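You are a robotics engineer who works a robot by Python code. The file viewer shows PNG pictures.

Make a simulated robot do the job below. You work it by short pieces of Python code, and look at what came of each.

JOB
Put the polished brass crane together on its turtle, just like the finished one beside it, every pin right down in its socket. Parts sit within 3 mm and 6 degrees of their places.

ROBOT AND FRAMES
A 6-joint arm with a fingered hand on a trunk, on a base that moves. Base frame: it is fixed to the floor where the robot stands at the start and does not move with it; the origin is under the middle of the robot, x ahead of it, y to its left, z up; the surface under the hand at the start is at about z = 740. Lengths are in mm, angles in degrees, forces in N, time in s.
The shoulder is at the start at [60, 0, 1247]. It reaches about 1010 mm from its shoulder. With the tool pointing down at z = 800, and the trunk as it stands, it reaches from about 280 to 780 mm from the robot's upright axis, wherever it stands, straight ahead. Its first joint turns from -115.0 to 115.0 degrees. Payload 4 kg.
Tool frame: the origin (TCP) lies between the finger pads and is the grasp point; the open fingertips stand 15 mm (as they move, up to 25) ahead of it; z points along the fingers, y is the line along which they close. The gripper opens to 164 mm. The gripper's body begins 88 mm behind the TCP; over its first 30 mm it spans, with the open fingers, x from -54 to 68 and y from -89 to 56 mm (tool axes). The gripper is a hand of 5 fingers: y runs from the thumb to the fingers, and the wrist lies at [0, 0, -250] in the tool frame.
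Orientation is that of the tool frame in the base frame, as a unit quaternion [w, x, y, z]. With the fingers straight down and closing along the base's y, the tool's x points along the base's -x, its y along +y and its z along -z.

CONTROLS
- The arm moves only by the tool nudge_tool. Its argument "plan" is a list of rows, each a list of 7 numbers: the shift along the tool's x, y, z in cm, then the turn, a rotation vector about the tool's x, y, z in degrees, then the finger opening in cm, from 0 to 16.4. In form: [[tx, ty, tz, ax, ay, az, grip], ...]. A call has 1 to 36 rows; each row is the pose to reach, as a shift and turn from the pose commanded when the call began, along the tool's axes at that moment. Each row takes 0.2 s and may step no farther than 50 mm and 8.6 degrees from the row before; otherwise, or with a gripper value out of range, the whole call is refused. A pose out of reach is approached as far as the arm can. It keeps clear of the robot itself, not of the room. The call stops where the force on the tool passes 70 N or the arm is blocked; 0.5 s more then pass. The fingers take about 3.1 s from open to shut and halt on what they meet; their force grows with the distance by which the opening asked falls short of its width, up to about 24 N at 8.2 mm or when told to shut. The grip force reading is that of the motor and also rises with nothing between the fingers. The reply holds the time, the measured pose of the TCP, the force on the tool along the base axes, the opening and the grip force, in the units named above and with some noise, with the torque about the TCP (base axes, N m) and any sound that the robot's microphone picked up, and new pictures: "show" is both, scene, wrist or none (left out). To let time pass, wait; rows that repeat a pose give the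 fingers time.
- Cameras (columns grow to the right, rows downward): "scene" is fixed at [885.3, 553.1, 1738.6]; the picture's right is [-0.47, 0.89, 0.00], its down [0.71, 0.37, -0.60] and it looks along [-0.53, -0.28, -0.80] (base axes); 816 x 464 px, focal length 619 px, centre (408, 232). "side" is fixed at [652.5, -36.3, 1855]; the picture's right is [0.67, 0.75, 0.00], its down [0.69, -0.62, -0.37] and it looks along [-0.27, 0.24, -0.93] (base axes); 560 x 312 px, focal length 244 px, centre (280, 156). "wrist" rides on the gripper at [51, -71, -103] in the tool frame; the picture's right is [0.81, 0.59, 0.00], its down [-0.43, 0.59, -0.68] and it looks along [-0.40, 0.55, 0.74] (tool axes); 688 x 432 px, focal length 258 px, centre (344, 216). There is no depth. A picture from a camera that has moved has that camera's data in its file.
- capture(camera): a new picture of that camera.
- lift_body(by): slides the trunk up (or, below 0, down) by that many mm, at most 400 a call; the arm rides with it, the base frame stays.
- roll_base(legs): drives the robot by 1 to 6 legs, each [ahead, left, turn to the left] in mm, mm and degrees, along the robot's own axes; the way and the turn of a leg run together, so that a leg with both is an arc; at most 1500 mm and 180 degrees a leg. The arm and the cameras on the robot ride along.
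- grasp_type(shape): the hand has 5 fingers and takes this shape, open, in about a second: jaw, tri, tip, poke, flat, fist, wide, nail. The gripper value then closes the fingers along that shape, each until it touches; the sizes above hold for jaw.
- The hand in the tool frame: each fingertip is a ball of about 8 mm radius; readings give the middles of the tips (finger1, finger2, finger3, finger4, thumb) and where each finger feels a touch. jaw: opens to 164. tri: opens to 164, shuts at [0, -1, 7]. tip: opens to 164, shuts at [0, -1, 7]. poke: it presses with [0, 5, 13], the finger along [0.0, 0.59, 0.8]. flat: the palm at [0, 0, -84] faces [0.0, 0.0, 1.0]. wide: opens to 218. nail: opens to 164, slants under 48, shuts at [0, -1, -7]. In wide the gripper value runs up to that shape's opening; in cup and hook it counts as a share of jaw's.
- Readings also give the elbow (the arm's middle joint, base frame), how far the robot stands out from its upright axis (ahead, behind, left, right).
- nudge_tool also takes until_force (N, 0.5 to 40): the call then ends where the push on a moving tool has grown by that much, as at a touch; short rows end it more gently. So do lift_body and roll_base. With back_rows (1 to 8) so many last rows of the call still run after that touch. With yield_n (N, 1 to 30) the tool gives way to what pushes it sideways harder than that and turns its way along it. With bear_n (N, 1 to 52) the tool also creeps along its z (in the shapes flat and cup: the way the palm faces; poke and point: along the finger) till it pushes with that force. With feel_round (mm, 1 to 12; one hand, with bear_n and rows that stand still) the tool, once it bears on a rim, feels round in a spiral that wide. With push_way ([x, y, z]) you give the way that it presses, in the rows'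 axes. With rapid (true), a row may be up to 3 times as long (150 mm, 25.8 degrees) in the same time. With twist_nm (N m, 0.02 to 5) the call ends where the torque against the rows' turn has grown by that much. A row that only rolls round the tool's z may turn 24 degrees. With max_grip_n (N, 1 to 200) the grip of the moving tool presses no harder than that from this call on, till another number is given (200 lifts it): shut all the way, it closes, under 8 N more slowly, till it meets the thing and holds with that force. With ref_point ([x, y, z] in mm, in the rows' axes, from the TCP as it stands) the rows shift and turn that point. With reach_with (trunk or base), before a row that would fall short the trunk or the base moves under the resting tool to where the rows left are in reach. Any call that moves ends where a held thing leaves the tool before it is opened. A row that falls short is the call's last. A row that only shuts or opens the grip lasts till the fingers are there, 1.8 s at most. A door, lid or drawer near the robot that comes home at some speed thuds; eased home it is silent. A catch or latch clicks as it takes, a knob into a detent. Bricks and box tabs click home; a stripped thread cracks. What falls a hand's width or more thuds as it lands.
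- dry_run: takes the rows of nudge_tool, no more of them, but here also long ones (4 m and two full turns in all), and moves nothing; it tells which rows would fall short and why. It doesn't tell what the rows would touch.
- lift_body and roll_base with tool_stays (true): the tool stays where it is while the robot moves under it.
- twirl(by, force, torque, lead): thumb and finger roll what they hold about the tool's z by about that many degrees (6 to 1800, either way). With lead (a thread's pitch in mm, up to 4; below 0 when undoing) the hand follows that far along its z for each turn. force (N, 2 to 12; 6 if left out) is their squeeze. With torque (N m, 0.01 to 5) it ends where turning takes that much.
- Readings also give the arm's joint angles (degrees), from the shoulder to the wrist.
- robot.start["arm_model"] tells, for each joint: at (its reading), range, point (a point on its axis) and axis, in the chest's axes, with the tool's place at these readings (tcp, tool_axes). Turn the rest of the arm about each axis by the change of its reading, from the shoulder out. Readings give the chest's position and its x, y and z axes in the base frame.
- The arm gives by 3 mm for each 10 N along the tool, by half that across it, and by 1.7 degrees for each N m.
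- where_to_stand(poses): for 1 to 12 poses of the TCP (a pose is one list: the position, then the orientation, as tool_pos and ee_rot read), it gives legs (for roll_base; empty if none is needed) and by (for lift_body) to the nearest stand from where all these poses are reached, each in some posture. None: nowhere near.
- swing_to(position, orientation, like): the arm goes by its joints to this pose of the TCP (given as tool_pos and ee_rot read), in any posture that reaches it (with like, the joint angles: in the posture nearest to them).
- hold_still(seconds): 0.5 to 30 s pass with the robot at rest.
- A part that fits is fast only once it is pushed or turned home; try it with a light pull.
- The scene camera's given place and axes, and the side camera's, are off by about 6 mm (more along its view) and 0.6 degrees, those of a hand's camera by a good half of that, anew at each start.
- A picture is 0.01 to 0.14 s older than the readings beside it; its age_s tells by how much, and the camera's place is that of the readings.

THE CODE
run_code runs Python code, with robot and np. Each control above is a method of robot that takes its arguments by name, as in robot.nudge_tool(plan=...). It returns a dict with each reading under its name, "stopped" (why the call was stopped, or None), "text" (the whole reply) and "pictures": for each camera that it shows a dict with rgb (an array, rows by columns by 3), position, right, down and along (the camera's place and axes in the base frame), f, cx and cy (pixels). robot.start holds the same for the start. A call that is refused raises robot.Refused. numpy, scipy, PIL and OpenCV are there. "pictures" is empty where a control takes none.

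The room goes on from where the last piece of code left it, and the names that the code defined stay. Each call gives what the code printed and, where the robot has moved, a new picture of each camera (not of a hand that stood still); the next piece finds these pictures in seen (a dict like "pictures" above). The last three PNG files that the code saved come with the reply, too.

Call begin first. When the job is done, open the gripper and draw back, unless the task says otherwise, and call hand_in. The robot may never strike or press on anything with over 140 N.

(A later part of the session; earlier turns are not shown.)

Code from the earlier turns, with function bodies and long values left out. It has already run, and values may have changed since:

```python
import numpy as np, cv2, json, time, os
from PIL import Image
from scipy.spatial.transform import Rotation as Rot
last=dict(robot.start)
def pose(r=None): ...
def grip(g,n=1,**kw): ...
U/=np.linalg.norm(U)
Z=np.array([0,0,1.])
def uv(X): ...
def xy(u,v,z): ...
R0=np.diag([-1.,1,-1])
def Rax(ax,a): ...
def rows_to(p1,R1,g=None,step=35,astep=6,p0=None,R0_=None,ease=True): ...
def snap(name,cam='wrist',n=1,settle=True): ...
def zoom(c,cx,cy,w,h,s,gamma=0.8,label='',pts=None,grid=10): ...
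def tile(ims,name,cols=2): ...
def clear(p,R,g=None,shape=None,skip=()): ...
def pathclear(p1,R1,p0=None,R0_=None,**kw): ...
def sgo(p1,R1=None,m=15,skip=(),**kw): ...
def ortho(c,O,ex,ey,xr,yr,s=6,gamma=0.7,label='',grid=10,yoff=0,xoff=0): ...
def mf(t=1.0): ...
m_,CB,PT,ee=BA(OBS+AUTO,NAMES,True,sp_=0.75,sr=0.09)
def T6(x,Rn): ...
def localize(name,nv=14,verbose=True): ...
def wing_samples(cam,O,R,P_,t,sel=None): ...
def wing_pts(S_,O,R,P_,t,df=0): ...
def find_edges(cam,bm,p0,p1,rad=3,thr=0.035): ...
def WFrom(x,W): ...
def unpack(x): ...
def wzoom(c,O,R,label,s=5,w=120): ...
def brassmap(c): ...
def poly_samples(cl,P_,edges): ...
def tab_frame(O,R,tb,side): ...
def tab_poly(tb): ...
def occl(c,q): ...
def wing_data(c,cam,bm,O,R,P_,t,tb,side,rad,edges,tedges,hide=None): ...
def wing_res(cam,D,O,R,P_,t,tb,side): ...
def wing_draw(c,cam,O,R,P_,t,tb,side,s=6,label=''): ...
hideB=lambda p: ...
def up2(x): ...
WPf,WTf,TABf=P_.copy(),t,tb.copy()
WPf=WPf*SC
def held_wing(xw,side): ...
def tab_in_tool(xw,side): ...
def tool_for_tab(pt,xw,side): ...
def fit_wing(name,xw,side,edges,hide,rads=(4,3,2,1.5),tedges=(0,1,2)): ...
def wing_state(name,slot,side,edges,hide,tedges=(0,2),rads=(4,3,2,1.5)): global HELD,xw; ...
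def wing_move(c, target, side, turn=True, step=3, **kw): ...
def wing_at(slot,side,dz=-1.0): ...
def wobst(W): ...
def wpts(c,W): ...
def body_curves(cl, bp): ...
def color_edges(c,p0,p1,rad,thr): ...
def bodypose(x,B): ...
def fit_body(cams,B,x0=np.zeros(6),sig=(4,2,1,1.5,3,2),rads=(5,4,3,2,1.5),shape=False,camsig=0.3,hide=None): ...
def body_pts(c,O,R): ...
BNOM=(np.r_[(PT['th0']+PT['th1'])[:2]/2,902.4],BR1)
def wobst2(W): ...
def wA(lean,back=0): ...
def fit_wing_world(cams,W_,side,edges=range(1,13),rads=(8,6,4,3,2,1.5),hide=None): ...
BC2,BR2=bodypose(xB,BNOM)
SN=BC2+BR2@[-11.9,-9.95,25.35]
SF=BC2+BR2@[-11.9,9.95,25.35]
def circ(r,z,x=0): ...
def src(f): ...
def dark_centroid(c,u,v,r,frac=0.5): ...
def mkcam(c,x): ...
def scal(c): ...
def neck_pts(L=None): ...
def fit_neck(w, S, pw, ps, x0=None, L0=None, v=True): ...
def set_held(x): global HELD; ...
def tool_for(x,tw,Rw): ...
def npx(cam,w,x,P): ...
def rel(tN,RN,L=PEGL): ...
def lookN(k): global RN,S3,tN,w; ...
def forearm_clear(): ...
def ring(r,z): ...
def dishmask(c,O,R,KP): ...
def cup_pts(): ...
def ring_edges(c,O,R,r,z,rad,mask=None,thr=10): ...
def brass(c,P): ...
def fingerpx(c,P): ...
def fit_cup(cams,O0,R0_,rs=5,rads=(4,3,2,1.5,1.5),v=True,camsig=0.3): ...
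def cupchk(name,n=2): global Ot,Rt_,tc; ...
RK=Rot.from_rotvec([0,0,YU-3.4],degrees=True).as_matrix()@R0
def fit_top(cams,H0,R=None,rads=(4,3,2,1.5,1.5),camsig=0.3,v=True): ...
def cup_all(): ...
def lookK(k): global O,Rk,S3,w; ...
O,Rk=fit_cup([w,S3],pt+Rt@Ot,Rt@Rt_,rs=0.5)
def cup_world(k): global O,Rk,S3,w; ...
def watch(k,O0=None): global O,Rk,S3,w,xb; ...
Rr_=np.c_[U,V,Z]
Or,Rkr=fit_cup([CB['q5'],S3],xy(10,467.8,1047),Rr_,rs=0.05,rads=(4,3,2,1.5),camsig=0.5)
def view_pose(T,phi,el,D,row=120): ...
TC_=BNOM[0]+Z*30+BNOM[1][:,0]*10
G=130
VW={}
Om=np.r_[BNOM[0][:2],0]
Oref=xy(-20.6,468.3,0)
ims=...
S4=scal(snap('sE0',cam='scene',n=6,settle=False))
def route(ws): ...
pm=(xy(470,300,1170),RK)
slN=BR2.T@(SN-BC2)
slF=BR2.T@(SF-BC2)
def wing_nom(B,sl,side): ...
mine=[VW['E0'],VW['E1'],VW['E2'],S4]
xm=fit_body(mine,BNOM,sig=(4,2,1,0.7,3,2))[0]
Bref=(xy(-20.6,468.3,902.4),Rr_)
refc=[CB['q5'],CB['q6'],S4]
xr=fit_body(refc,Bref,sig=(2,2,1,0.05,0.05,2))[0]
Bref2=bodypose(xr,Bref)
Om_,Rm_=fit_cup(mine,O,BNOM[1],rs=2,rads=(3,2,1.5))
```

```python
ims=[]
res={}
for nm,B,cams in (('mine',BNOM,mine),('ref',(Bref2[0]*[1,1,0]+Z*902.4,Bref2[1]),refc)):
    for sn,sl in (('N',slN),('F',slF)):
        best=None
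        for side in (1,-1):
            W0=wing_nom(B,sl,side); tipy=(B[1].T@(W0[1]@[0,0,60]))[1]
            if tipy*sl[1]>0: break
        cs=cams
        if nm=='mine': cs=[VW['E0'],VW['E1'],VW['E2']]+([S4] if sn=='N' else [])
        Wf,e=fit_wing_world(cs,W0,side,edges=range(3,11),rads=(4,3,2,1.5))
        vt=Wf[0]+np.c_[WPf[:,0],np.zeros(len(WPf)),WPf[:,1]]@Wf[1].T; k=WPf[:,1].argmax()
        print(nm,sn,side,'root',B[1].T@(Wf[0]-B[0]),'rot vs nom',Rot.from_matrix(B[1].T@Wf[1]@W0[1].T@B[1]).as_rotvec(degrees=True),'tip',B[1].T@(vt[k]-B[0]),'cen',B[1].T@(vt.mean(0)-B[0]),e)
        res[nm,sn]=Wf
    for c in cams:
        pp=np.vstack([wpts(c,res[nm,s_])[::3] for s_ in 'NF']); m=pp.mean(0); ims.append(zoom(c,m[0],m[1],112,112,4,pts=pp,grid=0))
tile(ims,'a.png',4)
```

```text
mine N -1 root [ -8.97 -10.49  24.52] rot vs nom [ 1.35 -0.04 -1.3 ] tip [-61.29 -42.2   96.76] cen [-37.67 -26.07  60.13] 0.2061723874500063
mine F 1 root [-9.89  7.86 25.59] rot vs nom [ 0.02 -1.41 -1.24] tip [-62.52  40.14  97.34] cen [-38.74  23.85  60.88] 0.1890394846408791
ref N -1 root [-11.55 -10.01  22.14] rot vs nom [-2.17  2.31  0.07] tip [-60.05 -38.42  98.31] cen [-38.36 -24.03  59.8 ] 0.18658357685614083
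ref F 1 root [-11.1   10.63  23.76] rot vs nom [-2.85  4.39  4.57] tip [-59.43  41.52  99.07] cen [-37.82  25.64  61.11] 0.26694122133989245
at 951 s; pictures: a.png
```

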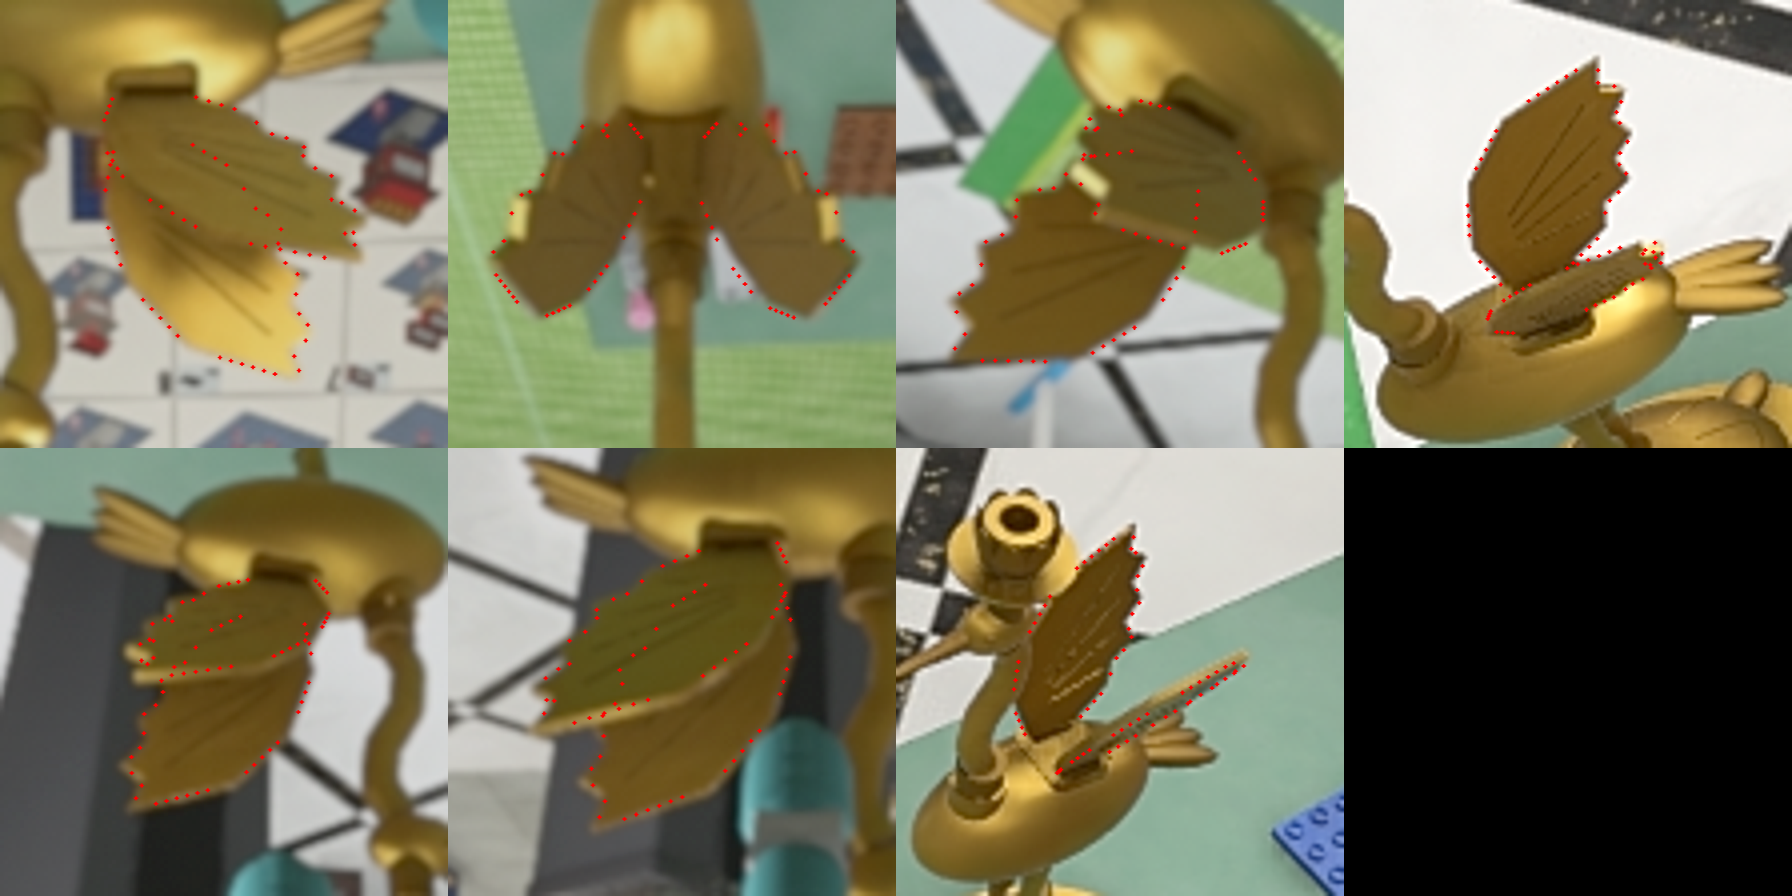

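```python
Rv=lambda a: Rot.from_rotvec([0,0,a],degrees=True).as_matrix()@R0
ok=route([(xy(420,500,1170),Rv(-130)),(xy(300,400,1170),Rv(-60))]); print(ok,clear(*pose()))
G=164; grip(G,1); print(last['finger_gap'],mf(10))
SF_=scal(snap('sF',cam='scene',n=6,settle=False))
st=robot.start['pictures']['scene']['rgb']
d=np.abs(SF_['rgb'].astype(float)-st).max(2)
Image.fromarray(np.vstack([st,SF_['rgb'],np.repeat(np.clip(d*3,0,255).astype(np.uint8)[...,None],3,2)])).resize((1224,2088),Image.BICUBIC).save('a.png')
tile([zoom(S4,125,350,200,170,4,grid=0),zoom(SF_,125,350,200,170,4,grid=0)],'b.png')
a=S4['rgb'][275:335,35:90].astype(np.float32).mean(2); b=SF_['rgb'][275:335,35:90].astype(np.float32).mean(2)
print('cup drift px',cv2.phaseCorrelate(a,b))
```

```text
[ 420.  500. 1170.] cup 75
[ 300.  400. 1170.] cup 134
at uv [ 421.39  498.66 1170.8 ] err [ 0.37 -1.9   0.8 ] ang 0.46 F [0.3, 0.4, -0.1] gap 127.6 J [-16.3, 39.1, 0.0, 90.0, 0.3, 50.6, 56.3]
at uv [ 299.72  399.88 1170.4 ] err [-0.3   0.07  0.4 ] ang 0.28 F [-0.1, -0.4, 0.6] gap 127.6 J [-20.6, 20.4, 0.0, 121.4, -0.1, 38.0, -9.6]
True {'ref': 206, 'card': 322, 'rack': 433, 'leg0': 331, 'turtle': 414, 'leg1': 329, 'body': 266, 'wN': 207, 'wF': 204, 'neck': 245, 'cup': 225, 'table': 413}
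163.5 [0.   0.04 0.01]
cup drift px ((0.04746253808095702, -0.04342942161033392), 0.9757932101355659)
at 969 s; pictures: scene, wrist, side, b.png
```

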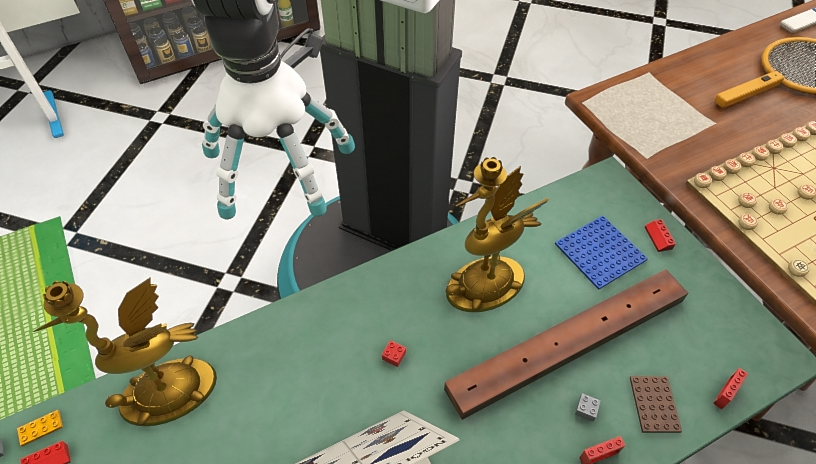

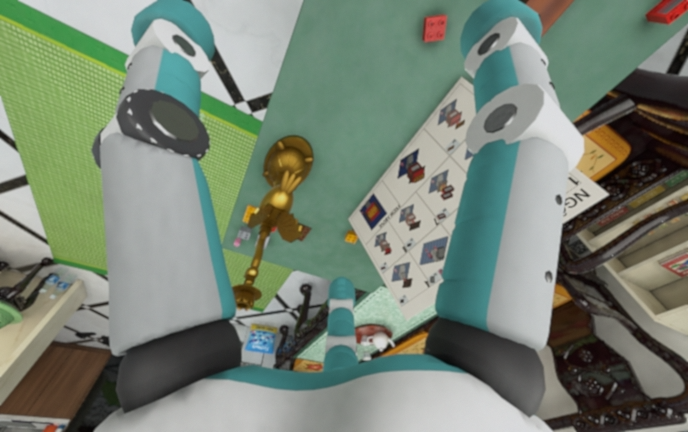

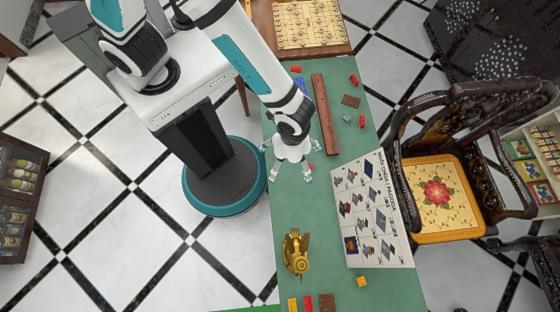

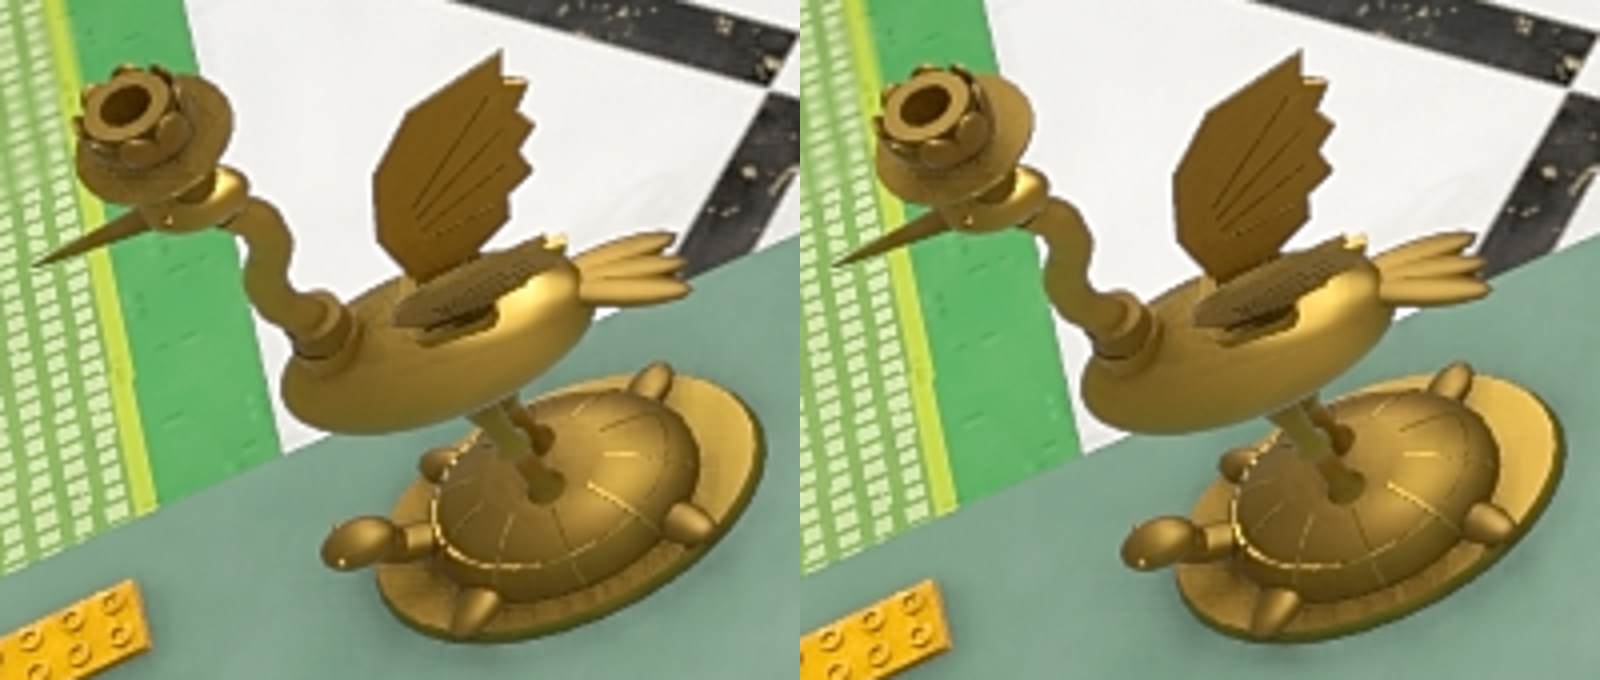

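```python
Image.fromarray(np.vstack([st,SF_['rgb'],np.repeat(np.clip(d*3,0,255).astype(np.uint8)[...,None],3,2)])).save('c.png')
ss=robot.start['pictures']['side']['rgb']; sn=snap('sideF',cam='side',n=3,settle=False)['rgb']
Image.fromarray(np.hstack([ss[40:,230:450],sn[40:,230:450]])).resize((1320,816),Image.BICUBIC).save('d.png')
```

```text
at 969 s; pictures: c.png, d.png
```

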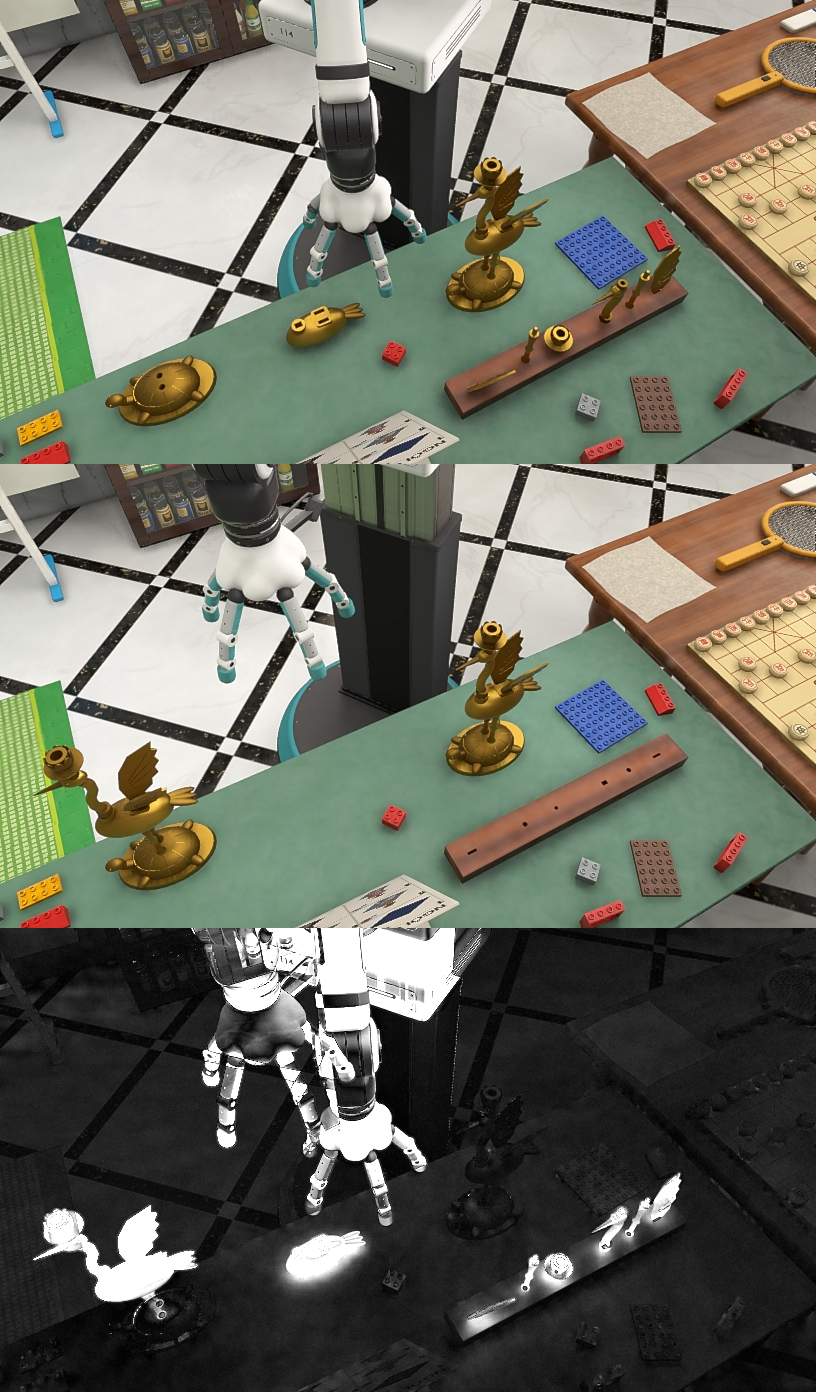

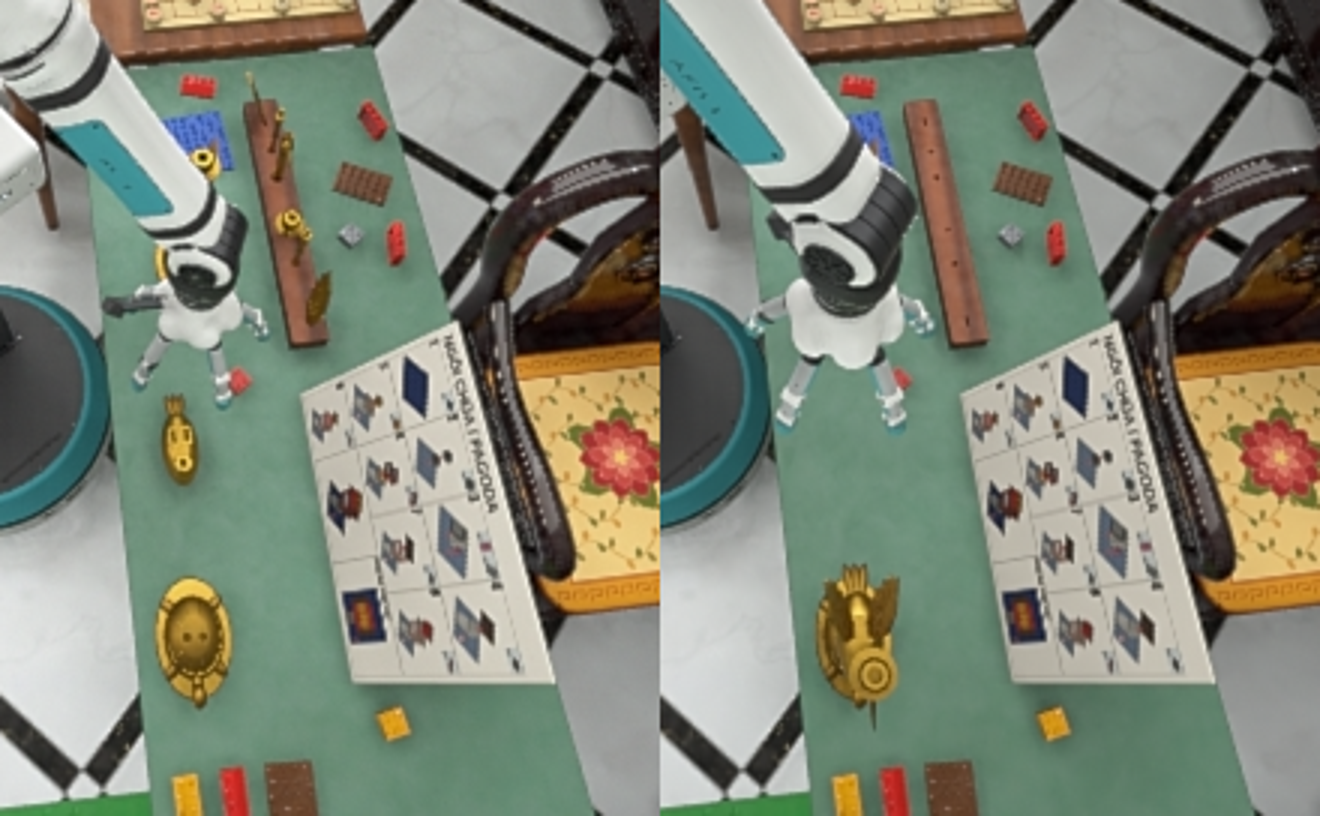

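Request:
hand_in()

```text
Handed in.
```

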